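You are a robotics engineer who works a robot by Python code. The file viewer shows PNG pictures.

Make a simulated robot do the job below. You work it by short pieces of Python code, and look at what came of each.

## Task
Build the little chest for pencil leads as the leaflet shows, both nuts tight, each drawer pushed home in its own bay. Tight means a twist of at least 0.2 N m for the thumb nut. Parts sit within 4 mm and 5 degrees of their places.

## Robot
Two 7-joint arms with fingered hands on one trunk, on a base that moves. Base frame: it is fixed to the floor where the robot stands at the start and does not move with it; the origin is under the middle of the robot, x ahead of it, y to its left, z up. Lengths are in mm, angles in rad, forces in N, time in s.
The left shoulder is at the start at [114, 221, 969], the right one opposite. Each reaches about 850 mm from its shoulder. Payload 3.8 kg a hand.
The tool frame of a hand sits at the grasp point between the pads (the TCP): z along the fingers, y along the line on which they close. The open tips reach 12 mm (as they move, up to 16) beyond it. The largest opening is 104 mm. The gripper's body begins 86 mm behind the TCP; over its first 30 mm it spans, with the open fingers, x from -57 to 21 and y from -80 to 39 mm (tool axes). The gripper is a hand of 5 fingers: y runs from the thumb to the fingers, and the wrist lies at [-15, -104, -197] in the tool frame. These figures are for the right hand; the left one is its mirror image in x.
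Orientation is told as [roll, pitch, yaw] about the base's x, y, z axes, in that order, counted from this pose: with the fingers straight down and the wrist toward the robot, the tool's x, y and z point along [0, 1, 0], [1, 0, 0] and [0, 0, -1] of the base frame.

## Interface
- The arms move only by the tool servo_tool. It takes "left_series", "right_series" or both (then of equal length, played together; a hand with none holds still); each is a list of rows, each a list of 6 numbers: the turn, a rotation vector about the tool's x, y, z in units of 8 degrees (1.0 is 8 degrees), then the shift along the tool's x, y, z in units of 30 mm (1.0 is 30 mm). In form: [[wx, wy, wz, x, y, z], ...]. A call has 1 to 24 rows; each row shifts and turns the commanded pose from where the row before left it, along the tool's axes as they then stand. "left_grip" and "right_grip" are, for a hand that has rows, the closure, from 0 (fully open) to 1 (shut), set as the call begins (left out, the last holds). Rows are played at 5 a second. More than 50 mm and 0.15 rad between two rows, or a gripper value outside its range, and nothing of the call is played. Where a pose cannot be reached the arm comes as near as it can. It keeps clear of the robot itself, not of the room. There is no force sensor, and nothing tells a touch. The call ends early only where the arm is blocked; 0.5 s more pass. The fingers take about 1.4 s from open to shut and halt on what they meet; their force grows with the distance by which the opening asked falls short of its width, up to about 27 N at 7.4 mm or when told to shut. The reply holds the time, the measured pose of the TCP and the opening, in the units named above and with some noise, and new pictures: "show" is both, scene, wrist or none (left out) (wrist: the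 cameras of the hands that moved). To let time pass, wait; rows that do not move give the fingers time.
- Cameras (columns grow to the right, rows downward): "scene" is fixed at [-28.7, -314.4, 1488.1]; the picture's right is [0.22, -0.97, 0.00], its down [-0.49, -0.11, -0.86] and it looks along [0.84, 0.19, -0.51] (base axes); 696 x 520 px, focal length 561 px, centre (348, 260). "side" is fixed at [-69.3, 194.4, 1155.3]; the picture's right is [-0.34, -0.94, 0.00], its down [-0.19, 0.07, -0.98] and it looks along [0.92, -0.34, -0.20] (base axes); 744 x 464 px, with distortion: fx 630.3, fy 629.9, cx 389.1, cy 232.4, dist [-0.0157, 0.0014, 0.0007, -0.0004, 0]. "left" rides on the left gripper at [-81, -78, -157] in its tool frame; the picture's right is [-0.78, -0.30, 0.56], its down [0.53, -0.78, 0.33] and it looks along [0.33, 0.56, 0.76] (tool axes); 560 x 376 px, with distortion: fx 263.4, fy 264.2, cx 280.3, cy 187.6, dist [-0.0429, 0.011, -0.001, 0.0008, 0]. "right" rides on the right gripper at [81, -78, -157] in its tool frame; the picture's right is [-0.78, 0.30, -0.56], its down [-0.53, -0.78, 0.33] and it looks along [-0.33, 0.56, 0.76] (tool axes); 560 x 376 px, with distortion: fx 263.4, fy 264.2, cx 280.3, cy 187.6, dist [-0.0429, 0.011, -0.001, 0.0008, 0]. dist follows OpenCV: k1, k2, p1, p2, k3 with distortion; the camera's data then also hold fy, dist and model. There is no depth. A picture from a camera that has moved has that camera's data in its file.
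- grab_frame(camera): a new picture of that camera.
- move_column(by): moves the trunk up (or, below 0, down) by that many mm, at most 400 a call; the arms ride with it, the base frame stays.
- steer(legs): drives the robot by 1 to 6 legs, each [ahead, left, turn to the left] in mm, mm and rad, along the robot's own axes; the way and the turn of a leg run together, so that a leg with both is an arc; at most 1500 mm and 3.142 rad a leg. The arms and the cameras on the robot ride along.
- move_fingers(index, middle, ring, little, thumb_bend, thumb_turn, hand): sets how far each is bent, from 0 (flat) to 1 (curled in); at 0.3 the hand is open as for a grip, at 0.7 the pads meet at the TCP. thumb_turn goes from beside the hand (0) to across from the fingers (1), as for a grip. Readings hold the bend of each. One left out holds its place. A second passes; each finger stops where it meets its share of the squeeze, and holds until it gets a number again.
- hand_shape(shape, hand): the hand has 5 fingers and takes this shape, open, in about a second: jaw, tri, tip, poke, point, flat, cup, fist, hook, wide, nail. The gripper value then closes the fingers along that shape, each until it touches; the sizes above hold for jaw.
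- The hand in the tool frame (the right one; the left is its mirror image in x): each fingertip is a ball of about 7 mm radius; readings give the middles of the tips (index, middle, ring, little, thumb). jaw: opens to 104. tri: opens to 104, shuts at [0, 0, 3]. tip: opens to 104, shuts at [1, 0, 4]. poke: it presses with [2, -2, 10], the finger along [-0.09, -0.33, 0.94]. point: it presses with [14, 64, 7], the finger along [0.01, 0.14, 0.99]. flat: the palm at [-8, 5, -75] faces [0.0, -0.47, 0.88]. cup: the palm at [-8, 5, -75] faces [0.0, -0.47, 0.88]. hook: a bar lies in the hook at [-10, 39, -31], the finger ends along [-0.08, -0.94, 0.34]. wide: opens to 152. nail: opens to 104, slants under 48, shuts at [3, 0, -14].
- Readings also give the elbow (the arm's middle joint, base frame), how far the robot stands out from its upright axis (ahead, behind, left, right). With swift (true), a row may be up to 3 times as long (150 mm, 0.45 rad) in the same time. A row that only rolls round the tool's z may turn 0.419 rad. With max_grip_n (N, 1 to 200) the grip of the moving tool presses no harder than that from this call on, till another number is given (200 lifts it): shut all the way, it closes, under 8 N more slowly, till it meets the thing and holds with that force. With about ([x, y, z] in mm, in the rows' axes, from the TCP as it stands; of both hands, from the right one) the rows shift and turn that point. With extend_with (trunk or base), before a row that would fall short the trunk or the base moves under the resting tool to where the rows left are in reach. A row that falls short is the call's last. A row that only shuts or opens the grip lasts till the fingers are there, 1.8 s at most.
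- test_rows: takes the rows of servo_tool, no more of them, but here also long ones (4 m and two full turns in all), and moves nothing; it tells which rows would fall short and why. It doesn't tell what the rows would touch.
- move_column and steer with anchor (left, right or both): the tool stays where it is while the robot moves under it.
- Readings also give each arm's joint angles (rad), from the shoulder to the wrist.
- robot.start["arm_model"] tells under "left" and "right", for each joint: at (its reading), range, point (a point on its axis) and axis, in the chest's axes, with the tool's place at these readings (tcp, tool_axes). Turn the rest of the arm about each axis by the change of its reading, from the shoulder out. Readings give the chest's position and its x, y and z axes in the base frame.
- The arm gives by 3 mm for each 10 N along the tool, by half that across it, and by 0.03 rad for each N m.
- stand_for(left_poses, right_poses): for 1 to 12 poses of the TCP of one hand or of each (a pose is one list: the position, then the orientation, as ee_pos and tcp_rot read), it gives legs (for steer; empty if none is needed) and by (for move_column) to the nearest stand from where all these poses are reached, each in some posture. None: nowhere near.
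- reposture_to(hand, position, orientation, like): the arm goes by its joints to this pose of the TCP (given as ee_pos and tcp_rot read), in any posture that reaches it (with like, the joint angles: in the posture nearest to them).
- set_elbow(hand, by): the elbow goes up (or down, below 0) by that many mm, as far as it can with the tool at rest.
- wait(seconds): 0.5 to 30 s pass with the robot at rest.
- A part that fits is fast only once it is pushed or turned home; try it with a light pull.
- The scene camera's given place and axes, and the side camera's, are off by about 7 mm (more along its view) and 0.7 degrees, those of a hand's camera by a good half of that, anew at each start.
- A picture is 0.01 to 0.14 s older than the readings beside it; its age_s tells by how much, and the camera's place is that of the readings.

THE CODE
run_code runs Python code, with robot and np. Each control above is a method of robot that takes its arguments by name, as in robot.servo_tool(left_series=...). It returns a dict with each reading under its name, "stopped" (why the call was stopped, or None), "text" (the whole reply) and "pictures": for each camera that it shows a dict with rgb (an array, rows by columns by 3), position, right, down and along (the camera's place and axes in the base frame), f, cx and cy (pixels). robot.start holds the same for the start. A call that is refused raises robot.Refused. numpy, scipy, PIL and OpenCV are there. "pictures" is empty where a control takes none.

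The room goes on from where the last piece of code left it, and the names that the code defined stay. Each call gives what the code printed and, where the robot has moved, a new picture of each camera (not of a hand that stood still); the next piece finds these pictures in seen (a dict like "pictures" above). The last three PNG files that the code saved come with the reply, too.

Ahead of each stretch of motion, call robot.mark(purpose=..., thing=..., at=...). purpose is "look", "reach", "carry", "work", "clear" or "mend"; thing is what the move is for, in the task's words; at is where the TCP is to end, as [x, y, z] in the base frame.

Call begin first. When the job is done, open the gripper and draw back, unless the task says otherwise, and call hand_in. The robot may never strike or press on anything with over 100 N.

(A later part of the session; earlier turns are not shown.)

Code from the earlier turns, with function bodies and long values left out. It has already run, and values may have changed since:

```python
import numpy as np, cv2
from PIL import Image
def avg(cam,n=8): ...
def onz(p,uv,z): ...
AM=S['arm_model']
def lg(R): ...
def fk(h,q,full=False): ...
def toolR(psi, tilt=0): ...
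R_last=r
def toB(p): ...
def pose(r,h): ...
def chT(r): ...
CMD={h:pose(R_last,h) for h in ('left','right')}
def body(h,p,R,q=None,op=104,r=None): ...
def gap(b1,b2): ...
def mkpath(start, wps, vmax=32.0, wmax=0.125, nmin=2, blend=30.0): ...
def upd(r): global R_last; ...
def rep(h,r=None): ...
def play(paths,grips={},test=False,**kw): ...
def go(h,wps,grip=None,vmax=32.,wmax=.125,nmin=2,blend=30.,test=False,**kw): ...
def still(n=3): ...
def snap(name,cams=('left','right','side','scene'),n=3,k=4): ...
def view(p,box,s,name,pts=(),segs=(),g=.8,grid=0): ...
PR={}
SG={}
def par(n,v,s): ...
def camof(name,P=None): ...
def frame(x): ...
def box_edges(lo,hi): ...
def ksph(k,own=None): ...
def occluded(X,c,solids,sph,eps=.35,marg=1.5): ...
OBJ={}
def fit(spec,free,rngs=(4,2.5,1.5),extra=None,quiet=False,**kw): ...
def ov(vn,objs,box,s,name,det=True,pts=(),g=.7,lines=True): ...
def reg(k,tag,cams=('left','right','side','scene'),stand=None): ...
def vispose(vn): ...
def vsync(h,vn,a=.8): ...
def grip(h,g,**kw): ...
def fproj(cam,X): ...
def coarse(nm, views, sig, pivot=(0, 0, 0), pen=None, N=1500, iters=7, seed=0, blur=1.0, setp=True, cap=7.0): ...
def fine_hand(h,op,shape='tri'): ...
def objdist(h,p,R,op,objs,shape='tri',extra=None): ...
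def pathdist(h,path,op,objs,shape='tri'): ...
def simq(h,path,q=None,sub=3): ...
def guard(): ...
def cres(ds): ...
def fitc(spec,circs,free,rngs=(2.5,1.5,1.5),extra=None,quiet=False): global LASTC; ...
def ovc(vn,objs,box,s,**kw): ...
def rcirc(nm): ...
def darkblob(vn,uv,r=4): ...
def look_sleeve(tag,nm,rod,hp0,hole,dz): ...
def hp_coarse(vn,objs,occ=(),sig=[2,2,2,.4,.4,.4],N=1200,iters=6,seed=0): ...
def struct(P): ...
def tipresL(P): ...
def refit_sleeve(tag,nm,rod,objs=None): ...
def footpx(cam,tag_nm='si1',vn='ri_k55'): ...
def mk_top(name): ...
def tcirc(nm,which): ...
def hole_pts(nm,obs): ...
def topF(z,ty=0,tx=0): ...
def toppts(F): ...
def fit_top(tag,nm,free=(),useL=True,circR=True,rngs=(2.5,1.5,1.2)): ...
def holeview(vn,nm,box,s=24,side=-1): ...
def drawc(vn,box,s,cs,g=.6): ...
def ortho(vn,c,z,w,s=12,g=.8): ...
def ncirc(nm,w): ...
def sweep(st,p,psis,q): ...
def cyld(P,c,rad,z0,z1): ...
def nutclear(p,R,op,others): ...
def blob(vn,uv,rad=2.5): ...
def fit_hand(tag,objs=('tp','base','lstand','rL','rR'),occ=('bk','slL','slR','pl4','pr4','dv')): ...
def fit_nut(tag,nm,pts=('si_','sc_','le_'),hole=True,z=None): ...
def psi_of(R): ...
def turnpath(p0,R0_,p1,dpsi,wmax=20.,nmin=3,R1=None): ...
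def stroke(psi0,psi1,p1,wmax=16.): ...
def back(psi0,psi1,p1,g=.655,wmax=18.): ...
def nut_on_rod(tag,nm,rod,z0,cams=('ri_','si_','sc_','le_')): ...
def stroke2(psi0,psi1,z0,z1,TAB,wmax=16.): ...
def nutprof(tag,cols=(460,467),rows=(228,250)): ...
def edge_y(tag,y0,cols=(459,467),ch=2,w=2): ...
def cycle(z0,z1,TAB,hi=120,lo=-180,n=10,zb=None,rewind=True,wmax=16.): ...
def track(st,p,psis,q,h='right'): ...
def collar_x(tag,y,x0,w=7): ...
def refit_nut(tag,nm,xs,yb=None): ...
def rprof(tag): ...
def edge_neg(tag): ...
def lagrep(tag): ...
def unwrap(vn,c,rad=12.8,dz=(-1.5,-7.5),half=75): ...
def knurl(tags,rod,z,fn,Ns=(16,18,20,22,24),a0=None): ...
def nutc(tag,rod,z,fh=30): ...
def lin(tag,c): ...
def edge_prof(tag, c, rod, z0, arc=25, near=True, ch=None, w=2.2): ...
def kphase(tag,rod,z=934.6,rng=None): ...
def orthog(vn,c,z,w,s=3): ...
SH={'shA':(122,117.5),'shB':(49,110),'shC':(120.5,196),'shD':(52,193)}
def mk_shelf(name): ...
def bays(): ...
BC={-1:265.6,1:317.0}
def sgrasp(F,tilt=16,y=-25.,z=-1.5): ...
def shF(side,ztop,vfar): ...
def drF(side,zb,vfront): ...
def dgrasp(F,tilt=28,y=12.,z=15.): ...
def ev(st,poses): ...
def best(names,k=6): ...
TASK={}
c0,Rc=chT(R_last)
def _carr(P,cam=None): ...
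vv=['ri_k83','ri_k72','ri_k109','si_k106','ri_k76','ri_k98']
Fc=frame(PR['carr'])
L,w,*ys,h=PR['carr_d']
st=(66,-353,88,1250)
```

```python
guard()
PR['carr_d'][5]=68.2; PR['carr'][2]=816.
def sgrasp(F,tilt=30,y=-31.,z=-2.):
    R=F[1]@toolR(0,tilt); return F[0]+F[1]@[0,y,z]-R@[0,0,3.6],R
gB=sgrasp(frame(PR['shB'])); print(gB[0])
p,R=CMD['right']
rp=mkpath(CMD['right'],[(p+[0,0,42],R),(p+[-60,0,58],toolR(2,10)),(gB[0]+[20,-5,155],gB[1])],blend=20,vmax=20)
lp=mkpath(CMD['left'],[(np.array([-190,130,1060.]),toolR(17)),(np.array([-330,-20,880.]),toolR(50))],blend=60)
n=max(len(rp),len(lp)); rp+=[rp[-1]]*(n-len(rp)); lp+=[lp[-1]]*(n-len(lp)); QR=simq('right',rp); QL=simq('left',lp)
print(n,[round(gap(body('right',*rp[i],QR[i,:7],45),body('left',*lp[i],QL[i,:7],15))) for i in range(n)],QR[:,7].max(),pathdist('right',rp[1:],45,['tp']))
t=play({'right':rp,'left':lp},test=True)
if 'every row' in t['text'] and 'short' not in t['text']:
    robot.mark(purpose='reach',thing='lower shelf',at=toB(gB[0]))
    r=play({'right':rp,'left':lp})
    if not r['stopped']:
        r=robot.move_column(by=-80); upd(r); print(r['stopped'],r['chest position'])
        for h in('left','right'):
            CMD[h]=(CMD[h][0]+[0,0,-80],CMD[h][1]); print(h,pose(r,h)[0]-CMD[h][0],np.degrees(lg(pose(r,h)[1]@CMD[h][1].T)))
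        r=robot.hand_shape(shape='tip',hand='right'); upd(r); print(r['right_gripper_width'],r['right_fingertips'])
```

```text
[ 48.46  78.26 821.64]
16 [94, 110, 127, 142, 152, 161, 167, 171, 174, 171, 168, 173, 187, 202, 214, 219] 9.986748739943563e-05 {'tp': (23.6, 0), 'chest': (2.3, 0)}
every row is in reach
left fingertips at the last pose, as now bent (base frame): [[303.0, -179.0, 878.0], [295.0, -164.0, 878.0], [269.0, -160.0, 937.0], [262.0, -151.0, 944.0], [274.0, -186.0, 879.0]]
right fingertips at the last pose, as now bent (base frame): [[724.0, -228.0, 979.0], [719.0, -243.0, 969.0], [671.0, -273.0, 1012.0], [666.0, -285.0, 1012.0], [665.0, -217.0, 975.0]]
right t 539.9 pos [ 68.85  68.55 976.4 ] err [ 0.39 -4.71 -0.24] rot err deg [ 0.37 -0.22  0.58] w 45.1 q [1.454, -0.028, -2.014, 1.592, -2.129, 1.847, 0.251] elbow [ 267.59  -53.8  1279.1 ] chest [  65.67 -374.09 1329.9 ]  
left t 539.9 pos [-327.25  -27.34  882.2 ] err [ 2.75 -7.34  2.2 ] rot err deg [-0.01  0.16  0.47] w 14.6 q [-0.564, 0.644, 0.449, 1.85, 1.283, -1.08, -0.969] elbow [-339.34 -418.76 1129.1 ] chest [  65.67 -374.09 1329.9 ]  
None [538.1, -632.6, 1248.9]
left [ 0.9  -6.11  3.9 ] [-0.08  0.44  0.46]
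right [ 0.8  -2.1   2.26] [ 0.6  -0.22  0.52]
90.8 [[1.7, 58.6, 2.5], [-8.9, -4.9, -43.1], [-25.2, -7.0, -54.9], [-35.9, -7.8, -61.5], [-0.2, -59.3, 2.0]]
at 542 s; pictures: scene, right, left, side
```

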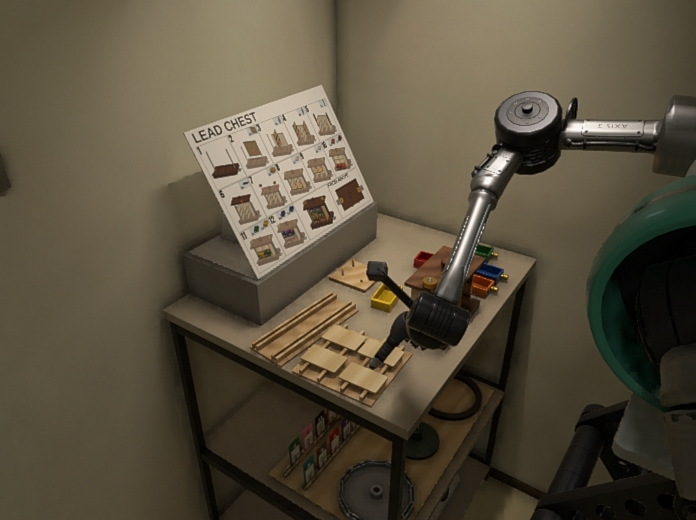

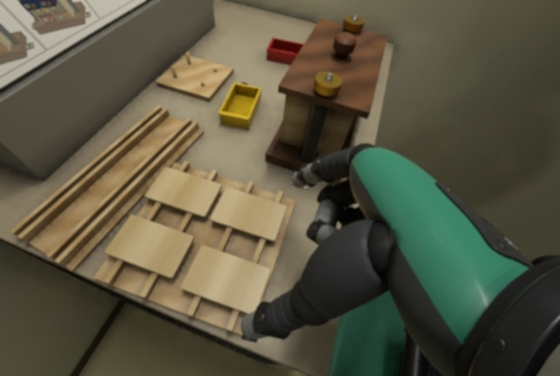

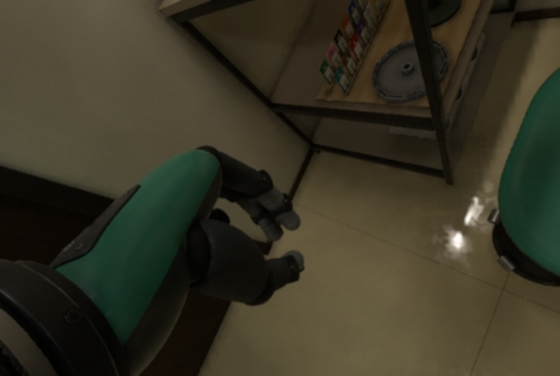

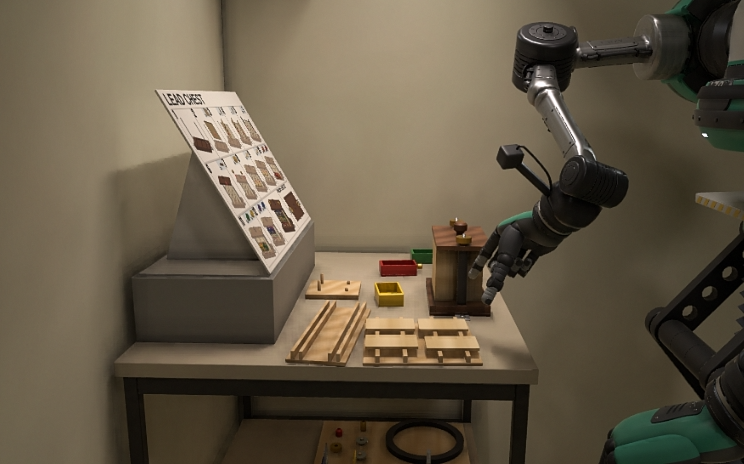

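```python
guard()
def fit_hp(tag,objs,occ=(),co=True,rngs=(2.5,1.5)):
    if co: hp_coarse('ri_'+tag,list(objs),list(occ))
    fit({'ri_'+tag:(list(objs),list(occ))},['hp_ri_'+tag],rngs=rngs); pv,Rv=vispose('ri_'+tag); print('vis',pv,'d',pv-CMD['right'][0],'rot',np.degrees(lg(Rv@CMD['right'][1].T))); return pv,Rv
def shot(tag,cams=('right','side','scene'),n=2):
    k=snap(tag,cams=cams,n=n); reg(k,tag); globals()[tag]=k; return k
shot('k112'); fit_hp('k112',list(SH)+['tp','base'],['pl4','bk','slL']); vsync('right','ri_k112',.8)
robot.mark(purpose='reach',thing='lower shelf',at=toB(gB[0]))
r=go('right',[(gB[0]+[0,0,45],gB[1]),(gB[0]+[0,0,20],gB[1])],grip=.48,blend=12,vmax=22)
shot('k113'); pv,Rv=fit_hp('k113',list(SH)+['tp','base'],['pl4','bk','slL']); tp_=k113['tips']['right']; print(tp_[[0,4]])
Fs=frame(PR['shB']); print('tips in shelf frame',(pv+tp_[[0,4]]@Rv.T-Fs[0])@Fs[1])
ov('ri_k113',list(SH)+['carr'],(130,130,370,330),4,'a.png',det=False); ov('si_k113',list(SH),(420,290,520,370),10,'b.png',det=False)
```

```text
hp coarse [0.06 0.04 0.34 0.06 0.08 0.  ] 186.7 from 185.8
hp_ri_k112 [ 0.23  0.46  0.29 -0.1   0.16 -0.09] +- [0.11 0.12 0.2  0.07 0.07 0.04]
   ri_k112 432 0.47
vis [ 69.47  69.7  898.29] d [ 1.01 -3.57  1.65] rot [ 0.33 -0.12  0.43]
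right t 547.3 pos [ 47.69  77.19 840.6 ] err [-0.77 -1.08 -1.04] rot err deg [ 0.43 -0.28  0.52] w 52.9 q [1.312, -0.112, -2.014, 1.395, -2.269, 1.824, 0.211] elbow [ 240.39  -61.3  1151.2 ] chest [  65.32 -363.44 1249.2 ]  
hp coarse [ 0.57  0.55  0.81 -0.13  0.05 -0.06] 193.5 from 173.8
hp_ri_k113 [ 0.5   0.67  0.99 -0.21  0.1  -0.16] +- [0.08 0.09 0.19 0.05 0.08 0.03]
   ri_k113 447 0.53
vis [ 48.34  77.86 841.64] d [-0.12 -0.4  -0.  ] rot [ 0.22 -0.17  0.36]
[[ -0.2  34.6   4.8]
 [  0.1 -35.1   2.8]]
tips in shelf frame [[ 34.47 -30.73  16.98]
 [-35.23 -31.92  18.64]]
at 548 s; pictures: scene, right, side, a.png, b.png
```

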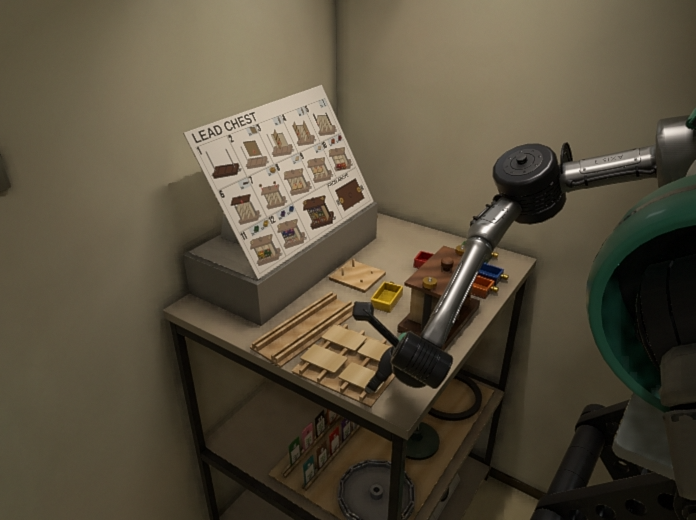

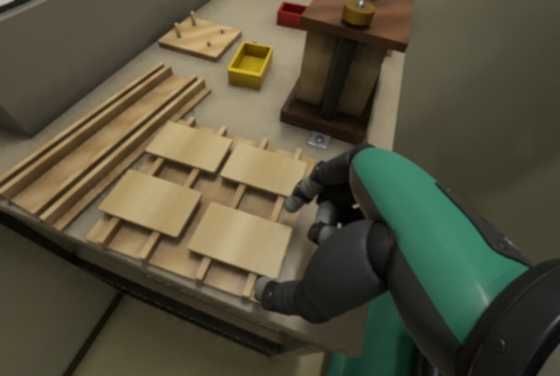

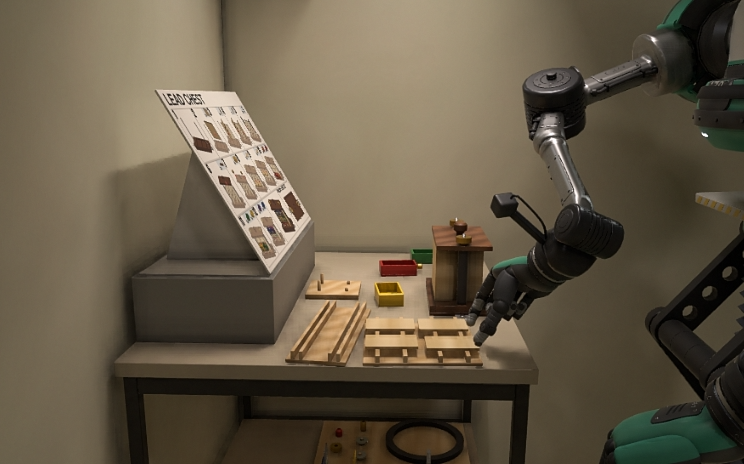

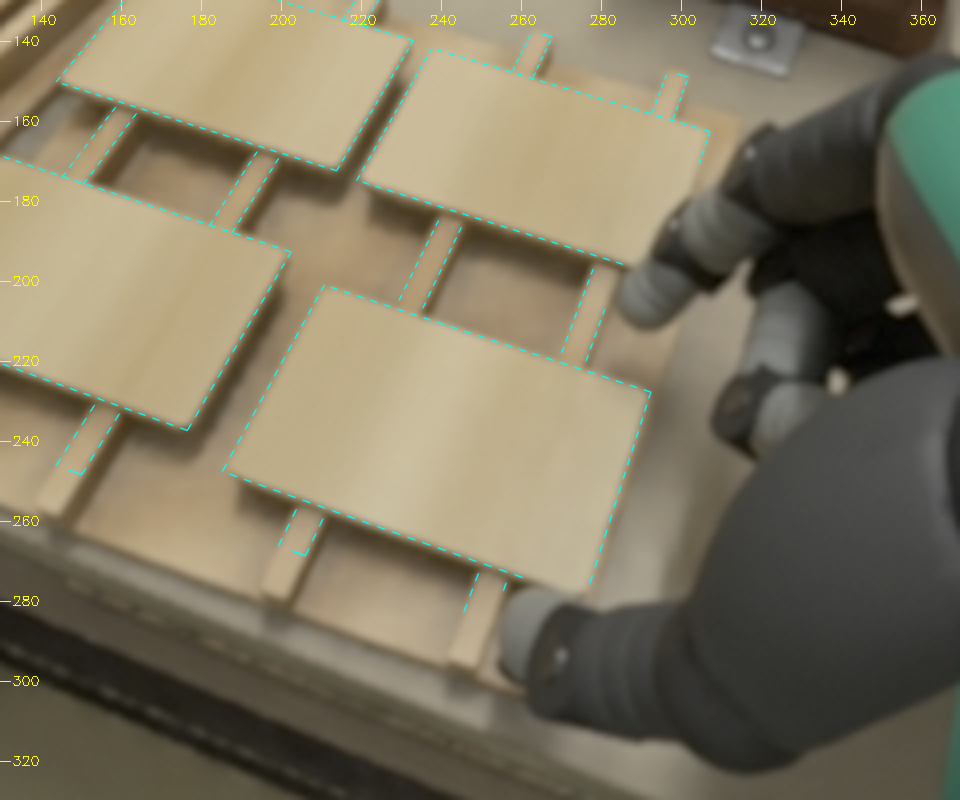

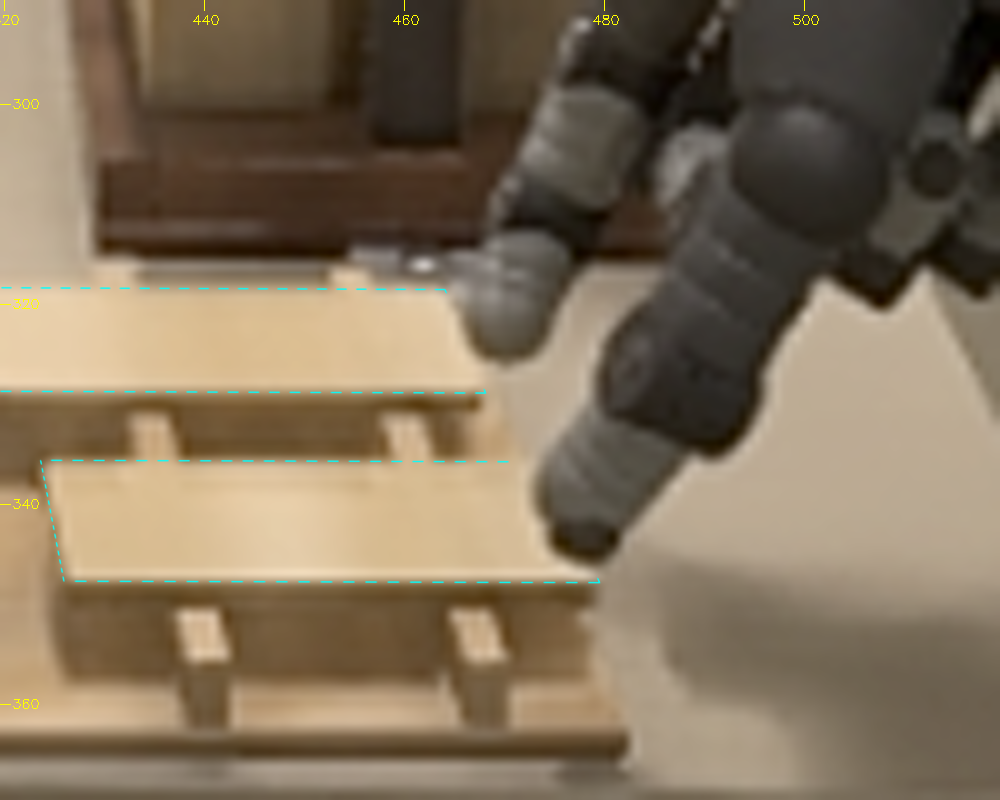

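```python
guard()
import inspect
print(CMD)
```

```text
{'left': (array([-330.,  -20.,  800.]), array([[-0.77,  0.64,  0.  ],
       [ 0.64,  0.77,  0.  ],
       [ 0.  ,  0.  , -1.  ]])), 'right': (array([ 48.46,  78.26, 841.64]), array([[-0.02,  1.  , -0.01],
       [ 0.87,  0.03,  0.5 ],
       [ 0.5 , -0.  , -0.87]]))}
at 548 s; pictures: none, as the robot has not moved
```

```python
guard()
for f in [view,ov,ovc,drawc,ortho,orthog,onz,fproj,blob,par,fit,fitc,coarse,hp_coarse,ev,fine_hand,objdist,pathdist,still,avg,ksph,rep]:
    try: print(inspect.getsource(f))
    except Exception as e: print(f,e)
```

```text
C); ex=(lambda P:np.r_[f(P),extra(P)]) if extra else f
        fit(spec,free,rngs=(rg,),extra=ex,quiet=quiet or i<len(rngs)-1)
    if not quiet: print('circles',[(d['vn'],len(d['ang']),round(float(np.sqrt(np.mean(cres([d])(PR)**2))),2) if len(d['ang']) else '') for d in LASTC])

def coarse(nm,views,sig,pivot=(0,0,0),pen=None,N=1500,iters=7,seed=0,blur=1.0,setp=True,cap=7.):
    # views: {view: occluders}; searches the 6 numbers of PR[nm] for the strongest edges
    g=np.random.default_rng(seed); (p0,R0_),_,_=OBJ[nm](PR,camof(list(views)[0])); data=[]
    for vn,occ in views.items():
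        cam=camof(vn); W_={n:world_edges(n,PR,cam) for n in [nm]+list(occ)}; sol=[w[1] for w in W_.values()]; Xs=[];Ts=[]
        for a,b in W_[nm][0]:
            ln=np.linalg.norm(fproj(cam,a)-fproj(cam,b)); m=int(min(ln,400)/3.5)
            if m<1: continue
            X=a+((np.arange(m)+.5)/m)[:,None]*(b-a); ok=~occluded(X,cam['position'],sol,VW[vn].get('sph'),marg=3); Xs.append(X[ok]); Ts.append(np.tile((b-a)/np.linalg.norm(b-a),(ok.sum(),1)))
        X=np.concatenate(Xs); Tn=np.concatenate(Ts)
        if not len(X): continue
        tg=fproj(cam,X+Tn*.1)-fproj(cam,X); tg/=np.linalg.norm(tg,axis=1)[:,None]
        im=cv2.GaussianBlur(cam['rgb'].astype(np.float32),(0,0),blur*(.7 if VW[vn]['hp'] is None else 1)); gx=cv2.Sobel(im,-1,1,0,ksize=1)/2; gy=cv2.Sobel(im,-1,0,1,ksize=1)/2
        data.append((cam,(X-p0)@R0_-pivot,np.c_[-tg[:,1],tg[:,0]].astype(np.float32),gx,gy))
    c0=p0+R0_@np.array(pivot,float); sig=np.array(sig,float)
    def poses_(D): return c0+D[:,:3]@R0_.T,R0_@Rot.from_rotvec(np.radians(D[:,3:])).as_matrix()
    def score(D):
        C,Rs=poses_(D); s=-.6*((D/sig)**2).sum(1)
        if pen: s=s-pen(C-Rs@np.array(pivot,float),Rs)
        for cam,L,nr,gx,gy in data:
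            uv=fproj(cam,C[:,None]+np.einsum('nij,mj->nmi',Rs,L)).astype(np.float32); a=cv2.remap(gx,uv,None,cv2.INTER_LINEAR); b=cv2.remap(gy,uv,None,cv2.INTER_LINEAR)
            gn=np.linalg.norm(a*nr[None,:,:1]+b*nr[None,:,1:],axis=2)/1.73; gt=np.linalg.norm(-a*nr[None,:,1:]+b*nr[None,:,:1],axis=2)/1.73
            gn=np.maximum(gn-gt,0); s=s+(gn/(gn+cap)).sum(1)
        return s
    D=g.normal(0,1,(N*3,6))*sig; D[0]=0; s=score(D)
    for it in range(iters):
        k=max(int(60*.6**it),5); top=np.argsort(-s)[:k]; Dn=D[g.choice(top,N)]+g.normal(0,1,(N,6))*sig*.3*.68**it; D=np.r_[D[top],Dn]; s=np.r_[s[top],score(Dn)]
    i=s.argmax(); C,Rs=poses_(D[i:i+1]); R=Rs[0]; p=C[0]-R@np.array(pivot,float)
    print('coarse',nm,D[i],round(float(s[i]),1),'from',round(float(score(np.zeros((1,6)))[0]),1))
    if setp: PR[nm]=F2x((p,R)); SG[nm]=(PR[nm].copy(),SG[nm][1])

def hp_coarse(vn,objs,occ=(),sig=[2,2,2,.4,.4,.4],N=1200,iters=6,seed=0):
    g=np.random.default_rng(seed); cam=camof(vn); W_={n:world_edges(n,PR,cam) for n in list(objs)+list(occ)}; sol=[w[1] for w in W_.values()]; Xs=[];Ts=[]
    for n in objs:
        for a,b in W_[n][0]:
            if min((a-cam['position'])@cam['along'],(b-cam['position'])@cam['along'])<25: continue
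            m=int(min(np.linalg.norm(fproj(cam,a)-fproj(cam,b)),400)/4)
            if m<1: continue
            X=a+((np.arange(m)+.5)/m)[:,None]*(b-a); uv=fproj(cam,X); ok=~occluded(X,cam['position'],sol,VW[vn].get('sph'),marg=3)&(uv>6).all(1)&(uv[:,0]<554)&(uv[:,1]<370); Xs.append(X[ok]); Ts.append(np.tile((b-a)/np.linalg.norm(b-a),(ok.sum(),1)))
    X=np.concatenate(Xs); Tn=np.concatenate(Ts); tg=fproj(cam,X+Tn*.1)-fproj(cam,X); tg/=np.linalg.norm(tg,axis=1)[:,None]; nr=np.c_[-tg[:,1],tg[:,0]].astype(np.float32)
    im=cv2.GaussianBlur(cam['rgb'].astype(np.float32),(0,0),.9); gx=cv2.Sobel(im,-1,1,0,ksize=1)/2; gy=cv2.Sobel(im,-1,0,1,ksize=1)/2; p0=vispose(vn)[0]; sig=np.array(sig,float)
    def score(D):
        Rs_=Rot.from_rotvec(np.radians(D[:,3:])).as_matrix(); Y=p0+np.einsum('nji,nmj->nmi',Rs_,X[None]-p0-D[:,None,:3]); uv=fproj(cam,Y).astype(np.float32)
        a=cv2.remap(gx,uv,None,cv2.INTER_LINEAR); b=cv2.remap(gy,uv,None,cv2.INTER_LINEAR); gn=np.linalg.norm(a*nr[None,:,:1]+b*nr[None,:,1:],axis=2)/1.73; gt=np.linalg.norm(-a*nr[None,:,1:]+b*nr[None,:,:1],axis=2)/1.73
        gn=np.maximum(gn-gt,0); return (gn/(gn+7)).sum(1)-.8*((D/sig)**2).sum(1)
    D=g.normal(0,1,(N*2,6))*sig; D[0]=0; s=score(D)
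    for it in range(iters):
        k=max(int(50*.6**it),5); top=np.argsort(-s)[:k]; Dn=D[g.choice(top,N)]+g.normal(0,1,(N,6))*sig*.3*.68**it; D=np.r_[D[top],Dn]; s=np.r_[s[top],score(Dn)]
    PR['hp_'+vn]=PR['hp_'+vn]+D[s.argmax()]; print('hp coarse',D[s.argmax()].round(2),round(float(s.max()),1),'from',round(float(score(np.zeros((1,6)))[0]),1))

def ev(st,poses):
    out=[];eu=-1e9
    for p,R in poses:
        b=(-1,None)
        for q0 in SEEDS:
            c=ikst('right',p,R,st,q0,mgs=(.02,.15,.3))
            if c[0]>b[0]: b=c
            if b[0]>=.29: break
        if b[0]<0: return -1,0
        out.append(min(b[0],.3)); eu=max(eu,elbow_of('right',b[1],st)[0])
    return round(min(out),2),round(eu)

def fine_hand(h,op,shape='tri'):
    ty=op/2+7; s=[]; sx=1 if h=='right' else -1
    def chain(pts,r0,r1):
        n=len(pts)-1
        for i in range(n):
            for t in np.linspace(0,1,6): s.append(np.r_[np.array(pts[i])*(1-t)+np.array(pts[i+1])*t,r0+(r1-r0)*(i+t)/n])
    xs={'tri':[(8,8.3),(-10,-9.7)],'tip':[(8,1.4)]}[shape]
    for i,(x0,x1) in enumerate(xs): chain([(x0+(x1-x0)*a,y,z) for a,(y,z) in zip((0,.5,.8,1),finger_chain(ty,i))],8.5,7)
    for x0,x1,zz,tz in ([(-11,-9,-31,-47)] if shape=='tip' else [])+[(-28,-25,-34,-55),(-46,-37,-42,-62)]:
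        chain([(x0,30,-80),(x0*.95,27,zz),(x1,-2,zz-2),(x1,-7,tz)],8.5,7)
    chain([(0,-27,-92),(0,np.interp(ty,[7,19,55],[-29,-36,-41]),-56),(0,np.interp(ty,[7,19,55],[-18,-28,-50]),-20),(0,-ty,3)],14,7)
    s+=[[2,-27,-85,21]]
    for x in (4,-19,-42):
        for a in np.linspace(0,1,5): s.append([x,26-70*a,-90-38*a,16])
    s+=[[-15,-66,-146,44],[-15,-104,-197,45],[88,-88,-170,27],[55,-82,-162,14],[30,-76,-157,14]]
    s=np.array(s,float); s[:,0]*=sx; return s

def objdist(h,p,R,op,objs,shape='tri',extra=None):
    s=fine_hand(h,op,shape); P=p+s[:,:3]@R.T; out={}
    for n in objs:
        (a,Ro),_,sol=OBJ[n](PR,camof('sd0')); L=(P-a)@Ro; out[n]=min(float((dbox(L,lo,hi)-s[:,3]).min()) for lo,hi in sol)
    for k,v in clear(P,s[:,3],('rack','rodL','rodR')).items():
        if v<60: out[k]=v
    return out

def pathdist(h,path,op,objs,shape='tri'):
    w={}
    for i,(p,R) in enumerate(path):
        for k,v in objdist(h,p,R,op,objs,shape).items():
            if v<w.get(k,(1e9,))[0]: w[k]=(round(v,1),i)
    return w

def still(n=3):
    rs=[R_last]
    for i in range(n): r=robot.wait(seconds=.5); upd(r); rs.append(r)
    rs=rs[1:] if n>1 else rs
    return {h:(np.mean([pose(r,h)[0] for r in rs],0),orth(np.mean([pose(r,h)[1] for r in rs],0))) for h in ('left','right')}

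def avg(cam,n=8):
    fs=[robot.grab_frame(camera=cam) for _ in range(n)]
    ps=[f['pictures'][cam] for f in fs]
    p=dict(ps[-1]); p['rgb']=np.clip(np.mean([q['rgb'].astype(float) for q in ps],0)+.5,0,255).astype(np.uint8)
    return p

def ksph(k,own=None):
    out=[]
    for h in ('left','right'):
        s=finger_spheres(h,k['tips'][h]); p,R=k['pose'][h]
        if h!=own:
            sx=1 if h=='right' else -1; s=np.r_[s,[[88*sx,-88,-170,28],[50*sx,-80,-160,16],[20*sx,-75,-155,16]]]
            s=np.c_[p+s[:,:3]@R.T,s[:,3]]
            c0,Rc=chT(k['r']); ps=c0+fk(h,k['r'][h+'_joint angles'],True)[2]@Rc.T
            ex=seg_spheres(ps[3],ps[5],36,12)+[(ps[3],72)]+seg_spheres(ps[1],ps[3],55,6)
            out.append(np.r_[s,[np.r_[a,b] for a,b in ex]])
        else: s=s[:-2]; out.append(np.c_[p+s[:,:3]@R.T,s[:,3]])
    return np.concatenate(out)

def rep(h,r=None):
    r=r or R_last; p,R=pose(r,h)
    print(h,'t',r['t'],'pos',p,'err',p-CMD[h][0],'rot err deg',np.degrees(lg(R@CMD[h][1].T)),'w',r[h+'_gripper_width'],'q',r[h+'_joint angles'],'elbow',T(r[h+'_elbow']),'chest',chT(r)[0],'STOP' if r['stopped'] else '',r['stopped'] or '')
at 548 s; pictures: none, as the robot has not moved
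```

```python
guard()
print(list(OBJ.keys()))
print({k:PR[k] for k in ['shA','shB','shC','shD','sh_d','dr_d','sd_d','dv','pl4','pr4','bk','base','tp','cam_right','cam_side','cam_scene']})
```

```text
['base', 'rods', 'bk4', 'bk0', 'p1', 'p2', 'p3', 'rack', 'bk5', 'bk6', 'bk7', 'pn_k8', 'pn_k9', 'bk', 'lstand', 'p3g', 'p3l', 'p3a', 'p3b', 'dv', 'p2l', 'pf', 'pfp', 'shb', 'pf2', 'pf2p', 'pf3', 'pf4', 'pf5', 'pg', 'ph', 'ph2', 'ph3', 'ph4', 'pl1', 'pl2', 'pl3', 'pl4', 'p1b', 'pr1', 'pr2', 'pr3', 'pr4', 'red', 'blue', 'green', 'orange', 'yellow', 'purple', 's1', 's2', 'sa', 'rL', 'rR', 'sb', 'sc1', 'sd1', 'se1', 'sf1', 'sg1', 'slR', 'sh1', 'si1', '_s', 'sj1', 'slL', 'top', 'tg', 'ta', 'tb', 'tc', 'td', 'te', 'tp', 'shA', 'shB', 'shC', 'shD', 'carr']
{'shA': array([120.8 , 118.43, 820.29,   0.03,   0.01,   1.53]), 'shB': array([ 47.62, 111.05, 820.52,   0.  ,   0.  ,   1.47]), 'shC': array([119.77, 198.22, 819.98,   0.05,   0.01,   1.49]), 'shD': array([ 50.89, 196.07, 819.93,   0.04,   0.01,   1.44]), 'sh_d': array([45.02, 74.17,  3.  ]), 'dr_d': array([44.37, 73.57, 21.82,  2.83]), 'sd_d': array([ 74.6 ,   5.69, 105.25]), 'dv': array([292.85,  78.69, 807.93,   0.84,   0.33, -92.08]), 'pl4': array([239.71,  78.94, 808.36,   0.25,   0.49,  89.84]), 'pr4': array([343.43,  77.24, 808.33,   0.29,   0.14, -91.07]), 'bk': array([292.93, 118.99, 808.33,  -0.01,   0.01,  -0.72]), 'base': array([291.98,  81.25, 818.76,  -0.69]), 'tp': array([290.98,  77.59, 922.12,  -0.44,  -0.07,  -0.58]), 'cam_right': array([ 4.8 ,  0.22,  0.93,  0.01, -0.2 , -0.19]), 'cam_side': array([ 0.5 , -2.47,  3.36,  0.43, -0.18,  0.6 ]), 'cam_scene': array([ 5.17, -4.03,  3.07,  0.52, -0.01, -0.16])}
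at 548 s; pictures: none, as the robot has not moved
```

```python
guard()
Image.fromarray(cv2.resize(k113['right']['rgb'],None,fx=2,fy=2,interpolation=cv2.INTER_CUBIC)).save('a.png')
Image.fromarray(cv2.resize(k113['side']['rgb'],None,fx=1.6,fy=1.6,interpolation=cv2.INTER_CUBIC)).save('b.png')
Image.fromarray(cv2.resize(k113['scene']['rgb'],None,fx=1.6,fy=1.6,interpolation=cv2.INTER_CUBIC)).save('c.png')
print(R_last['text'])
```

```text
t: 548.3
left_ee_pos: [286.1, -177.6, 802.4]
left_tcp_rot: [0.005, 0.006, 0.523]
left_gripper_width: 14.6
left_shape: tri
left_bend: [0.65, 0.65, 0.95, 0.96, 0.64, 1.0]
left_fingertips: [[-8.4, 13.1, 4.7], [7.6, 13.8, 4.0], [25.2, -7.2, -54.7], [35.9, -7.4, -61.7], [-0.2, -15.1, 2.4]]
left_joint angles: [-0.574, 0.653, 0.471, 1.873, 1.304, -1.066, -0.976]
left_elbow: [136.8, -538.4, 1052.0]
right_ee_pos: [675.9, -213.4, 840.7]
right_tcp_rot: [0.531, -0.005, -0.323]
right_gripper_width: 52.7
right_shape: tip
right_bend: [0.49, 0.93, 0.95, 0.96, 0.5, 1.0]
right_fingertips: [[-0.2, 34.6, 4.8], [-9.4, -4.0, -47.7], [-25.2, -7.0, -54.9], [-35.9, -7.8, -61.5], [0.1, -35.1, 2.8]]
right_joint angles: [1.314, -0.112, -2.014, 1.396, -2.267, 1.824, 0.213]
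right_elbow: [807.7, -410.6, 1151.2]
trunk travel left (down, up): [-320.0, 136.0]
robot x, y, heading: [545.5, -618.2, 1.178]
stands out: [440.0, 361.0, 541.0, 338.0]
chest position: [538.0, -632.3, 1249.2]
chest axes: [[0.3886, 0.9201, -0.05], [-0.9212, 0.389, -0.0002], [0.0193, 0.0461, 0.9987]]
at 548 s; pictures: a.png, b.png, c.png
```

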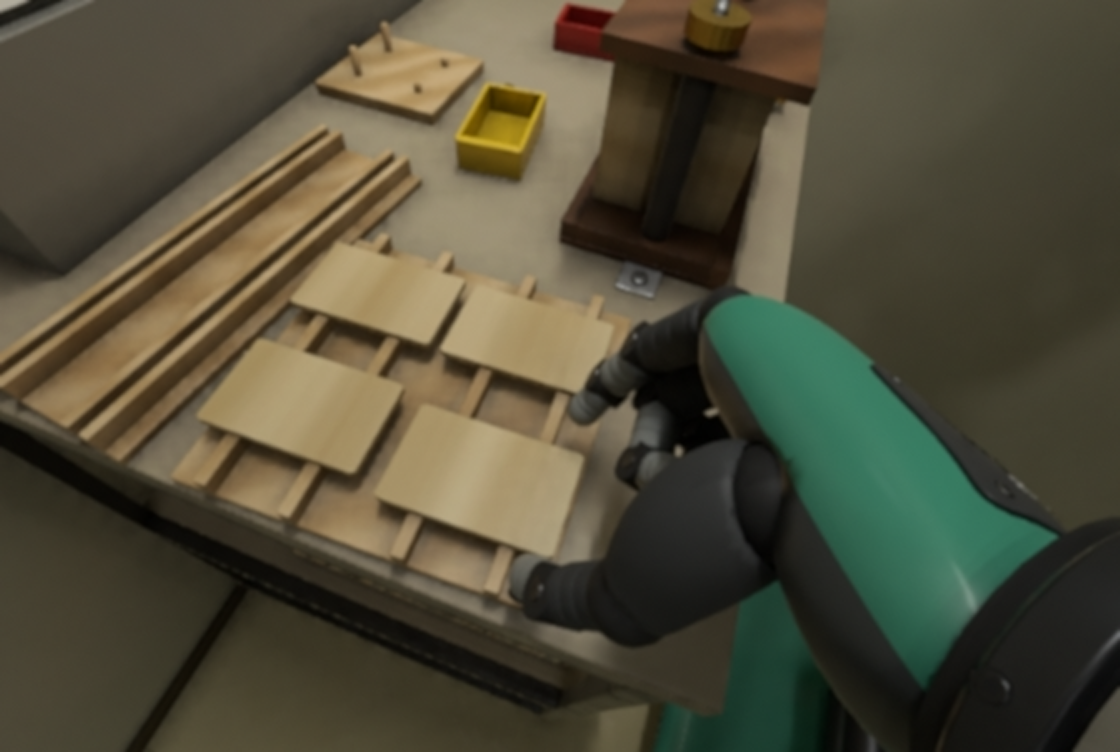

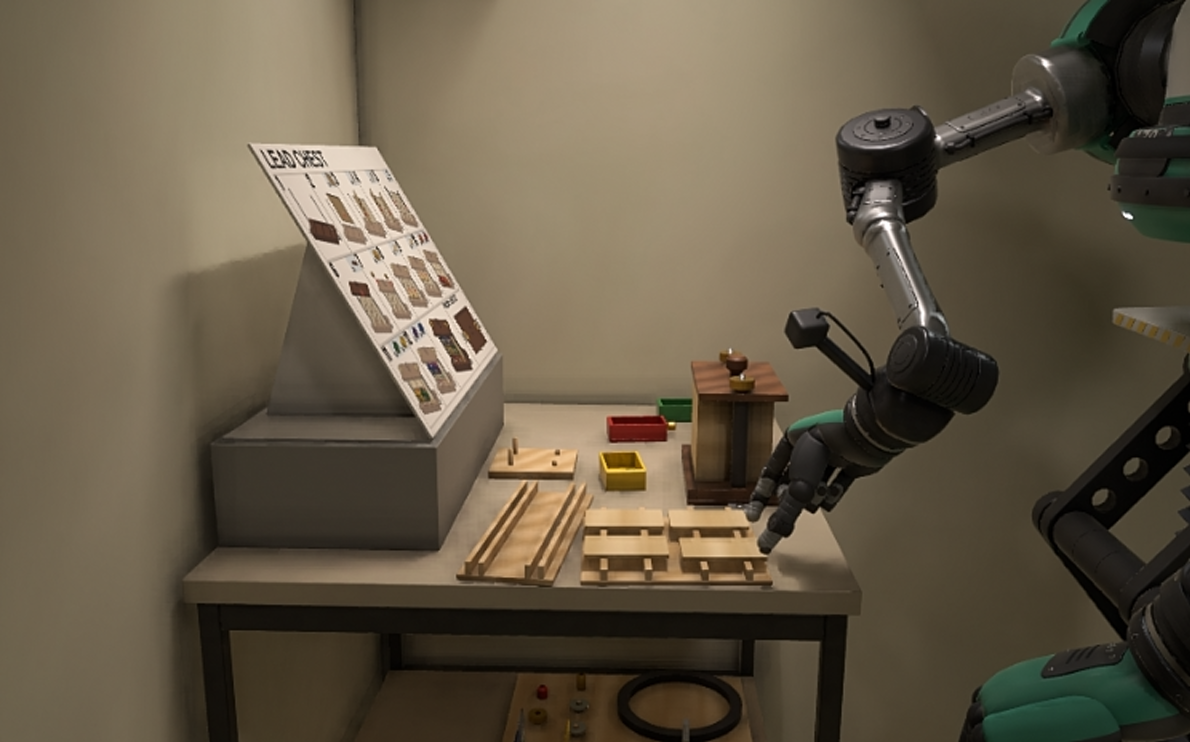

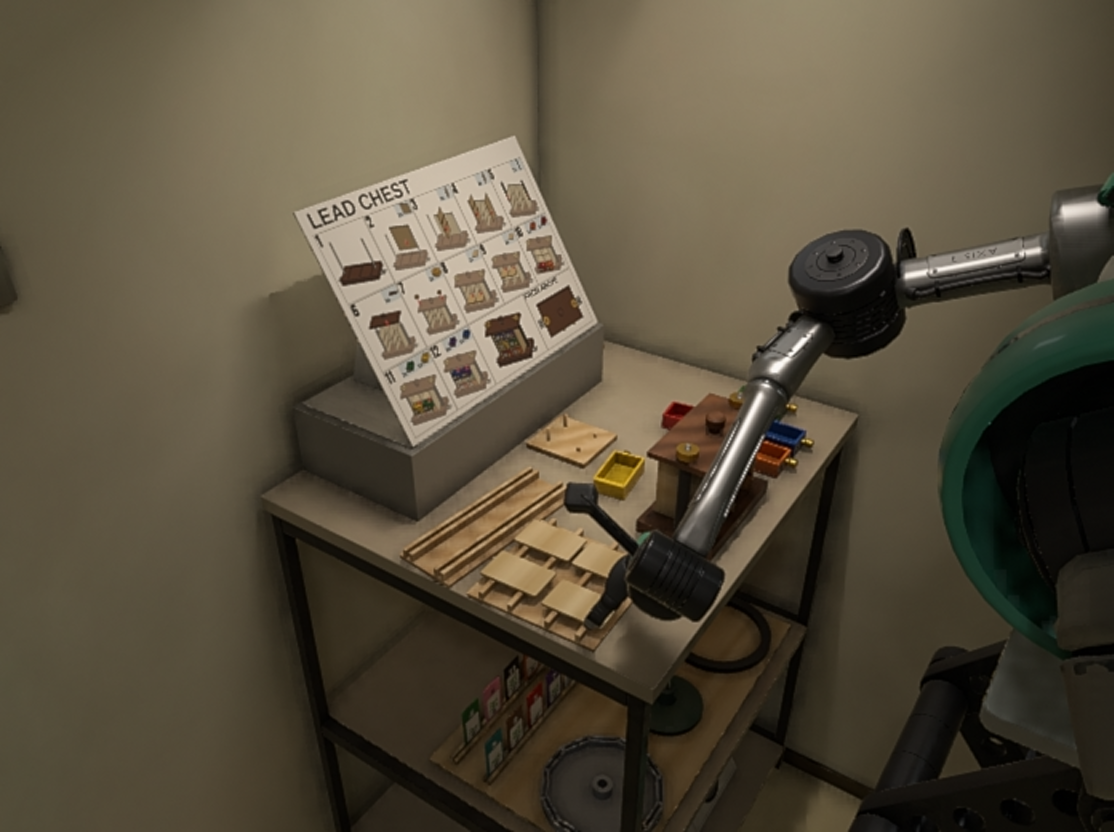

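```python
guard()
gB=sgrasp(frame(PR['shB']))
robot.mark(purpose='reach',thing='first lower shelf',at=toB(gB[0]))
go('right',[(gB[0]+[0,-.5,0],gB[1])],vmax=12)
k=shot('k114',cams=('right','side'))
pv,Rv=fit_hp('k114',['shA','shB','shC','shD'],['carr'])
F=frame(PR['shB']); tips=pv+k['tips']['right'][[0,4]]@Rv.T
print((tips-F[0])@F[1])
ov('ri_k114',['shA','shB','shC','shD'],(150,150,350,330),5,'a.png')
ov('si_k114',['shA','shB','shC','shD'],(400,290,520,380),8,'b.png');
```

```text
right t 549.2 pos [ 47.92  76.85 821.2 ] err [-0.54 -0.92 -0.44] rot err deg [ 0.43 -0.28  0.52] w 52.7 q [1.243, -0.11, -1.995, 1.351, -2.342, 1.822, 0.188] elbow [ 240.9  -65.8 1131.8] chest [  66.08 -364.33 1246.4 ]  
hp coarse [ 0.76 -0.06  0.8  -0.09  0.07 -0.15] 161.9 from 137.7
hp_ri_k114 [ 0.92  0.08  0.89 -0.23  0.23 -0.18] +- [0.11 0.08 0.24 0.08 0.09 0.05]
   ri_k114 331 0.4
vis [ 48.96  77.02 822.14] d [ 0.5  -0.74  0.5 ] rot [ 0.2  -0.05  0.34]
[[ 35.06 -31.61  -2.59]
 [-34.63 -32.77  -0.78]]
at 550 s; pictures: scene, right, side, a.png, b.png
```

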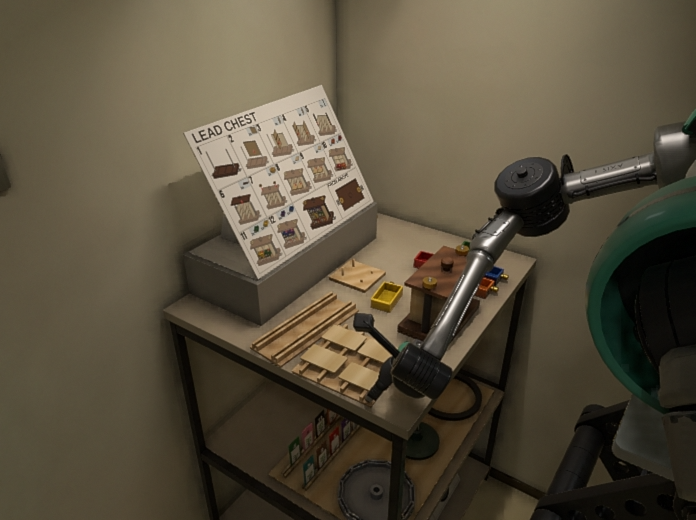

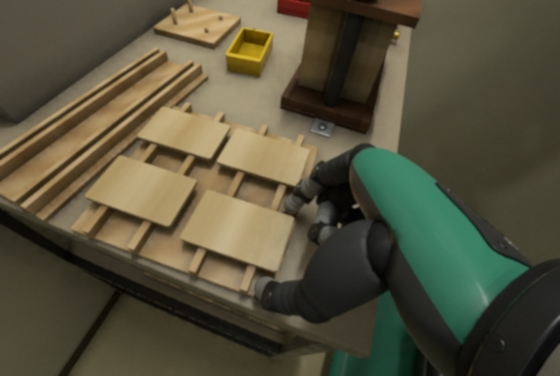

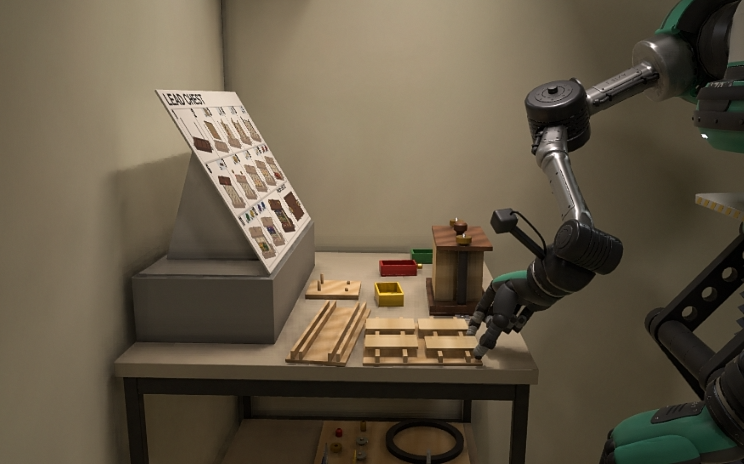

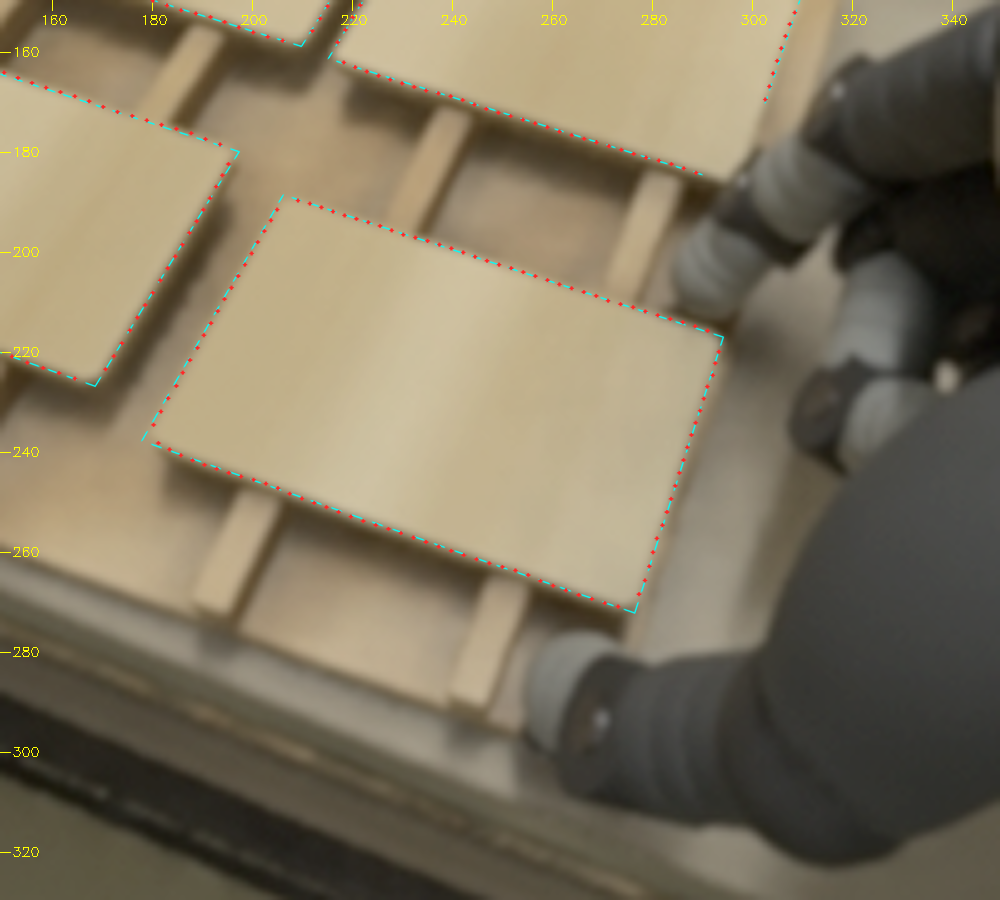

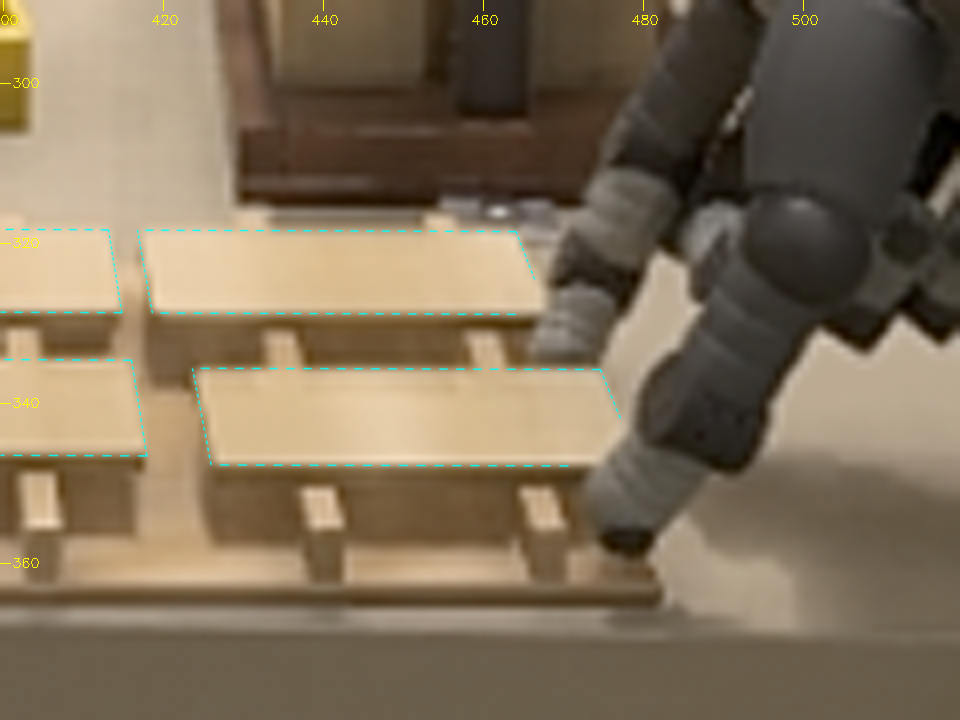

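```python
guard()
grip('right',1.0,max_grip_n=8)
k=shot('k115',cams=('right','side'))
pv,Rv=fit_hp('k115',['shA','shC','shD'],['carr','shB'])
OBJ['h1']=mk_shelf('h1'); par('h1',PR['shB'],[2,2,2,3,3,3])
fit({'ri_k115':(['h1'],['shA']),'si_k115':(['h1'],[])},['h1'],rngs=(3,2,1.5))
F=frame(PR['h1']); tips=pv+k['tips']['right'][[0,4]]@Rv.T
print((tips-F[0])@F[1])
ov('ri_k115',['shA','h1','shC','shD'],(150,150,350,330),5,'a.png')
ov('si_k115',['shA','h1','shC','shD'],(400,290,520,380),8,'b.png');
```

```text
grip 40.4 [ -0.4  27.6   4.   -8.7  -4.4 -51.4  -0.8 -27.9   3.9] 
hp coarse [ 0.79 -0.25  0.65 -0.03  0.04 -0.1 ] 113.2 from 100.1
hp_ri_k115 [ 0.79 -0.1   0.82 -0.18  0.17 -0.16] +- [0.17 0.12 0.28 0.09 0.1  0.07]
   ri_k115 221 0.41
vis [ 48.87  76.91 822.02] d [ 0.41 -0.85  0.38] rot [ 0.25 -0.11  0.36]
h1 [ 47.22 110.81 820.8   -0.76   0.05   0.81] +- [0.1  0.09 0.15 0.36 0.27 0.25]
   ri_k115 103 0.41   si_k115 37 0.34
[[ 28.74 -31.72  -2.77]
 [-26.74 -33.11  -3.07]]
at 552 s; pictures: scene, right, side, a.png, b.png
```

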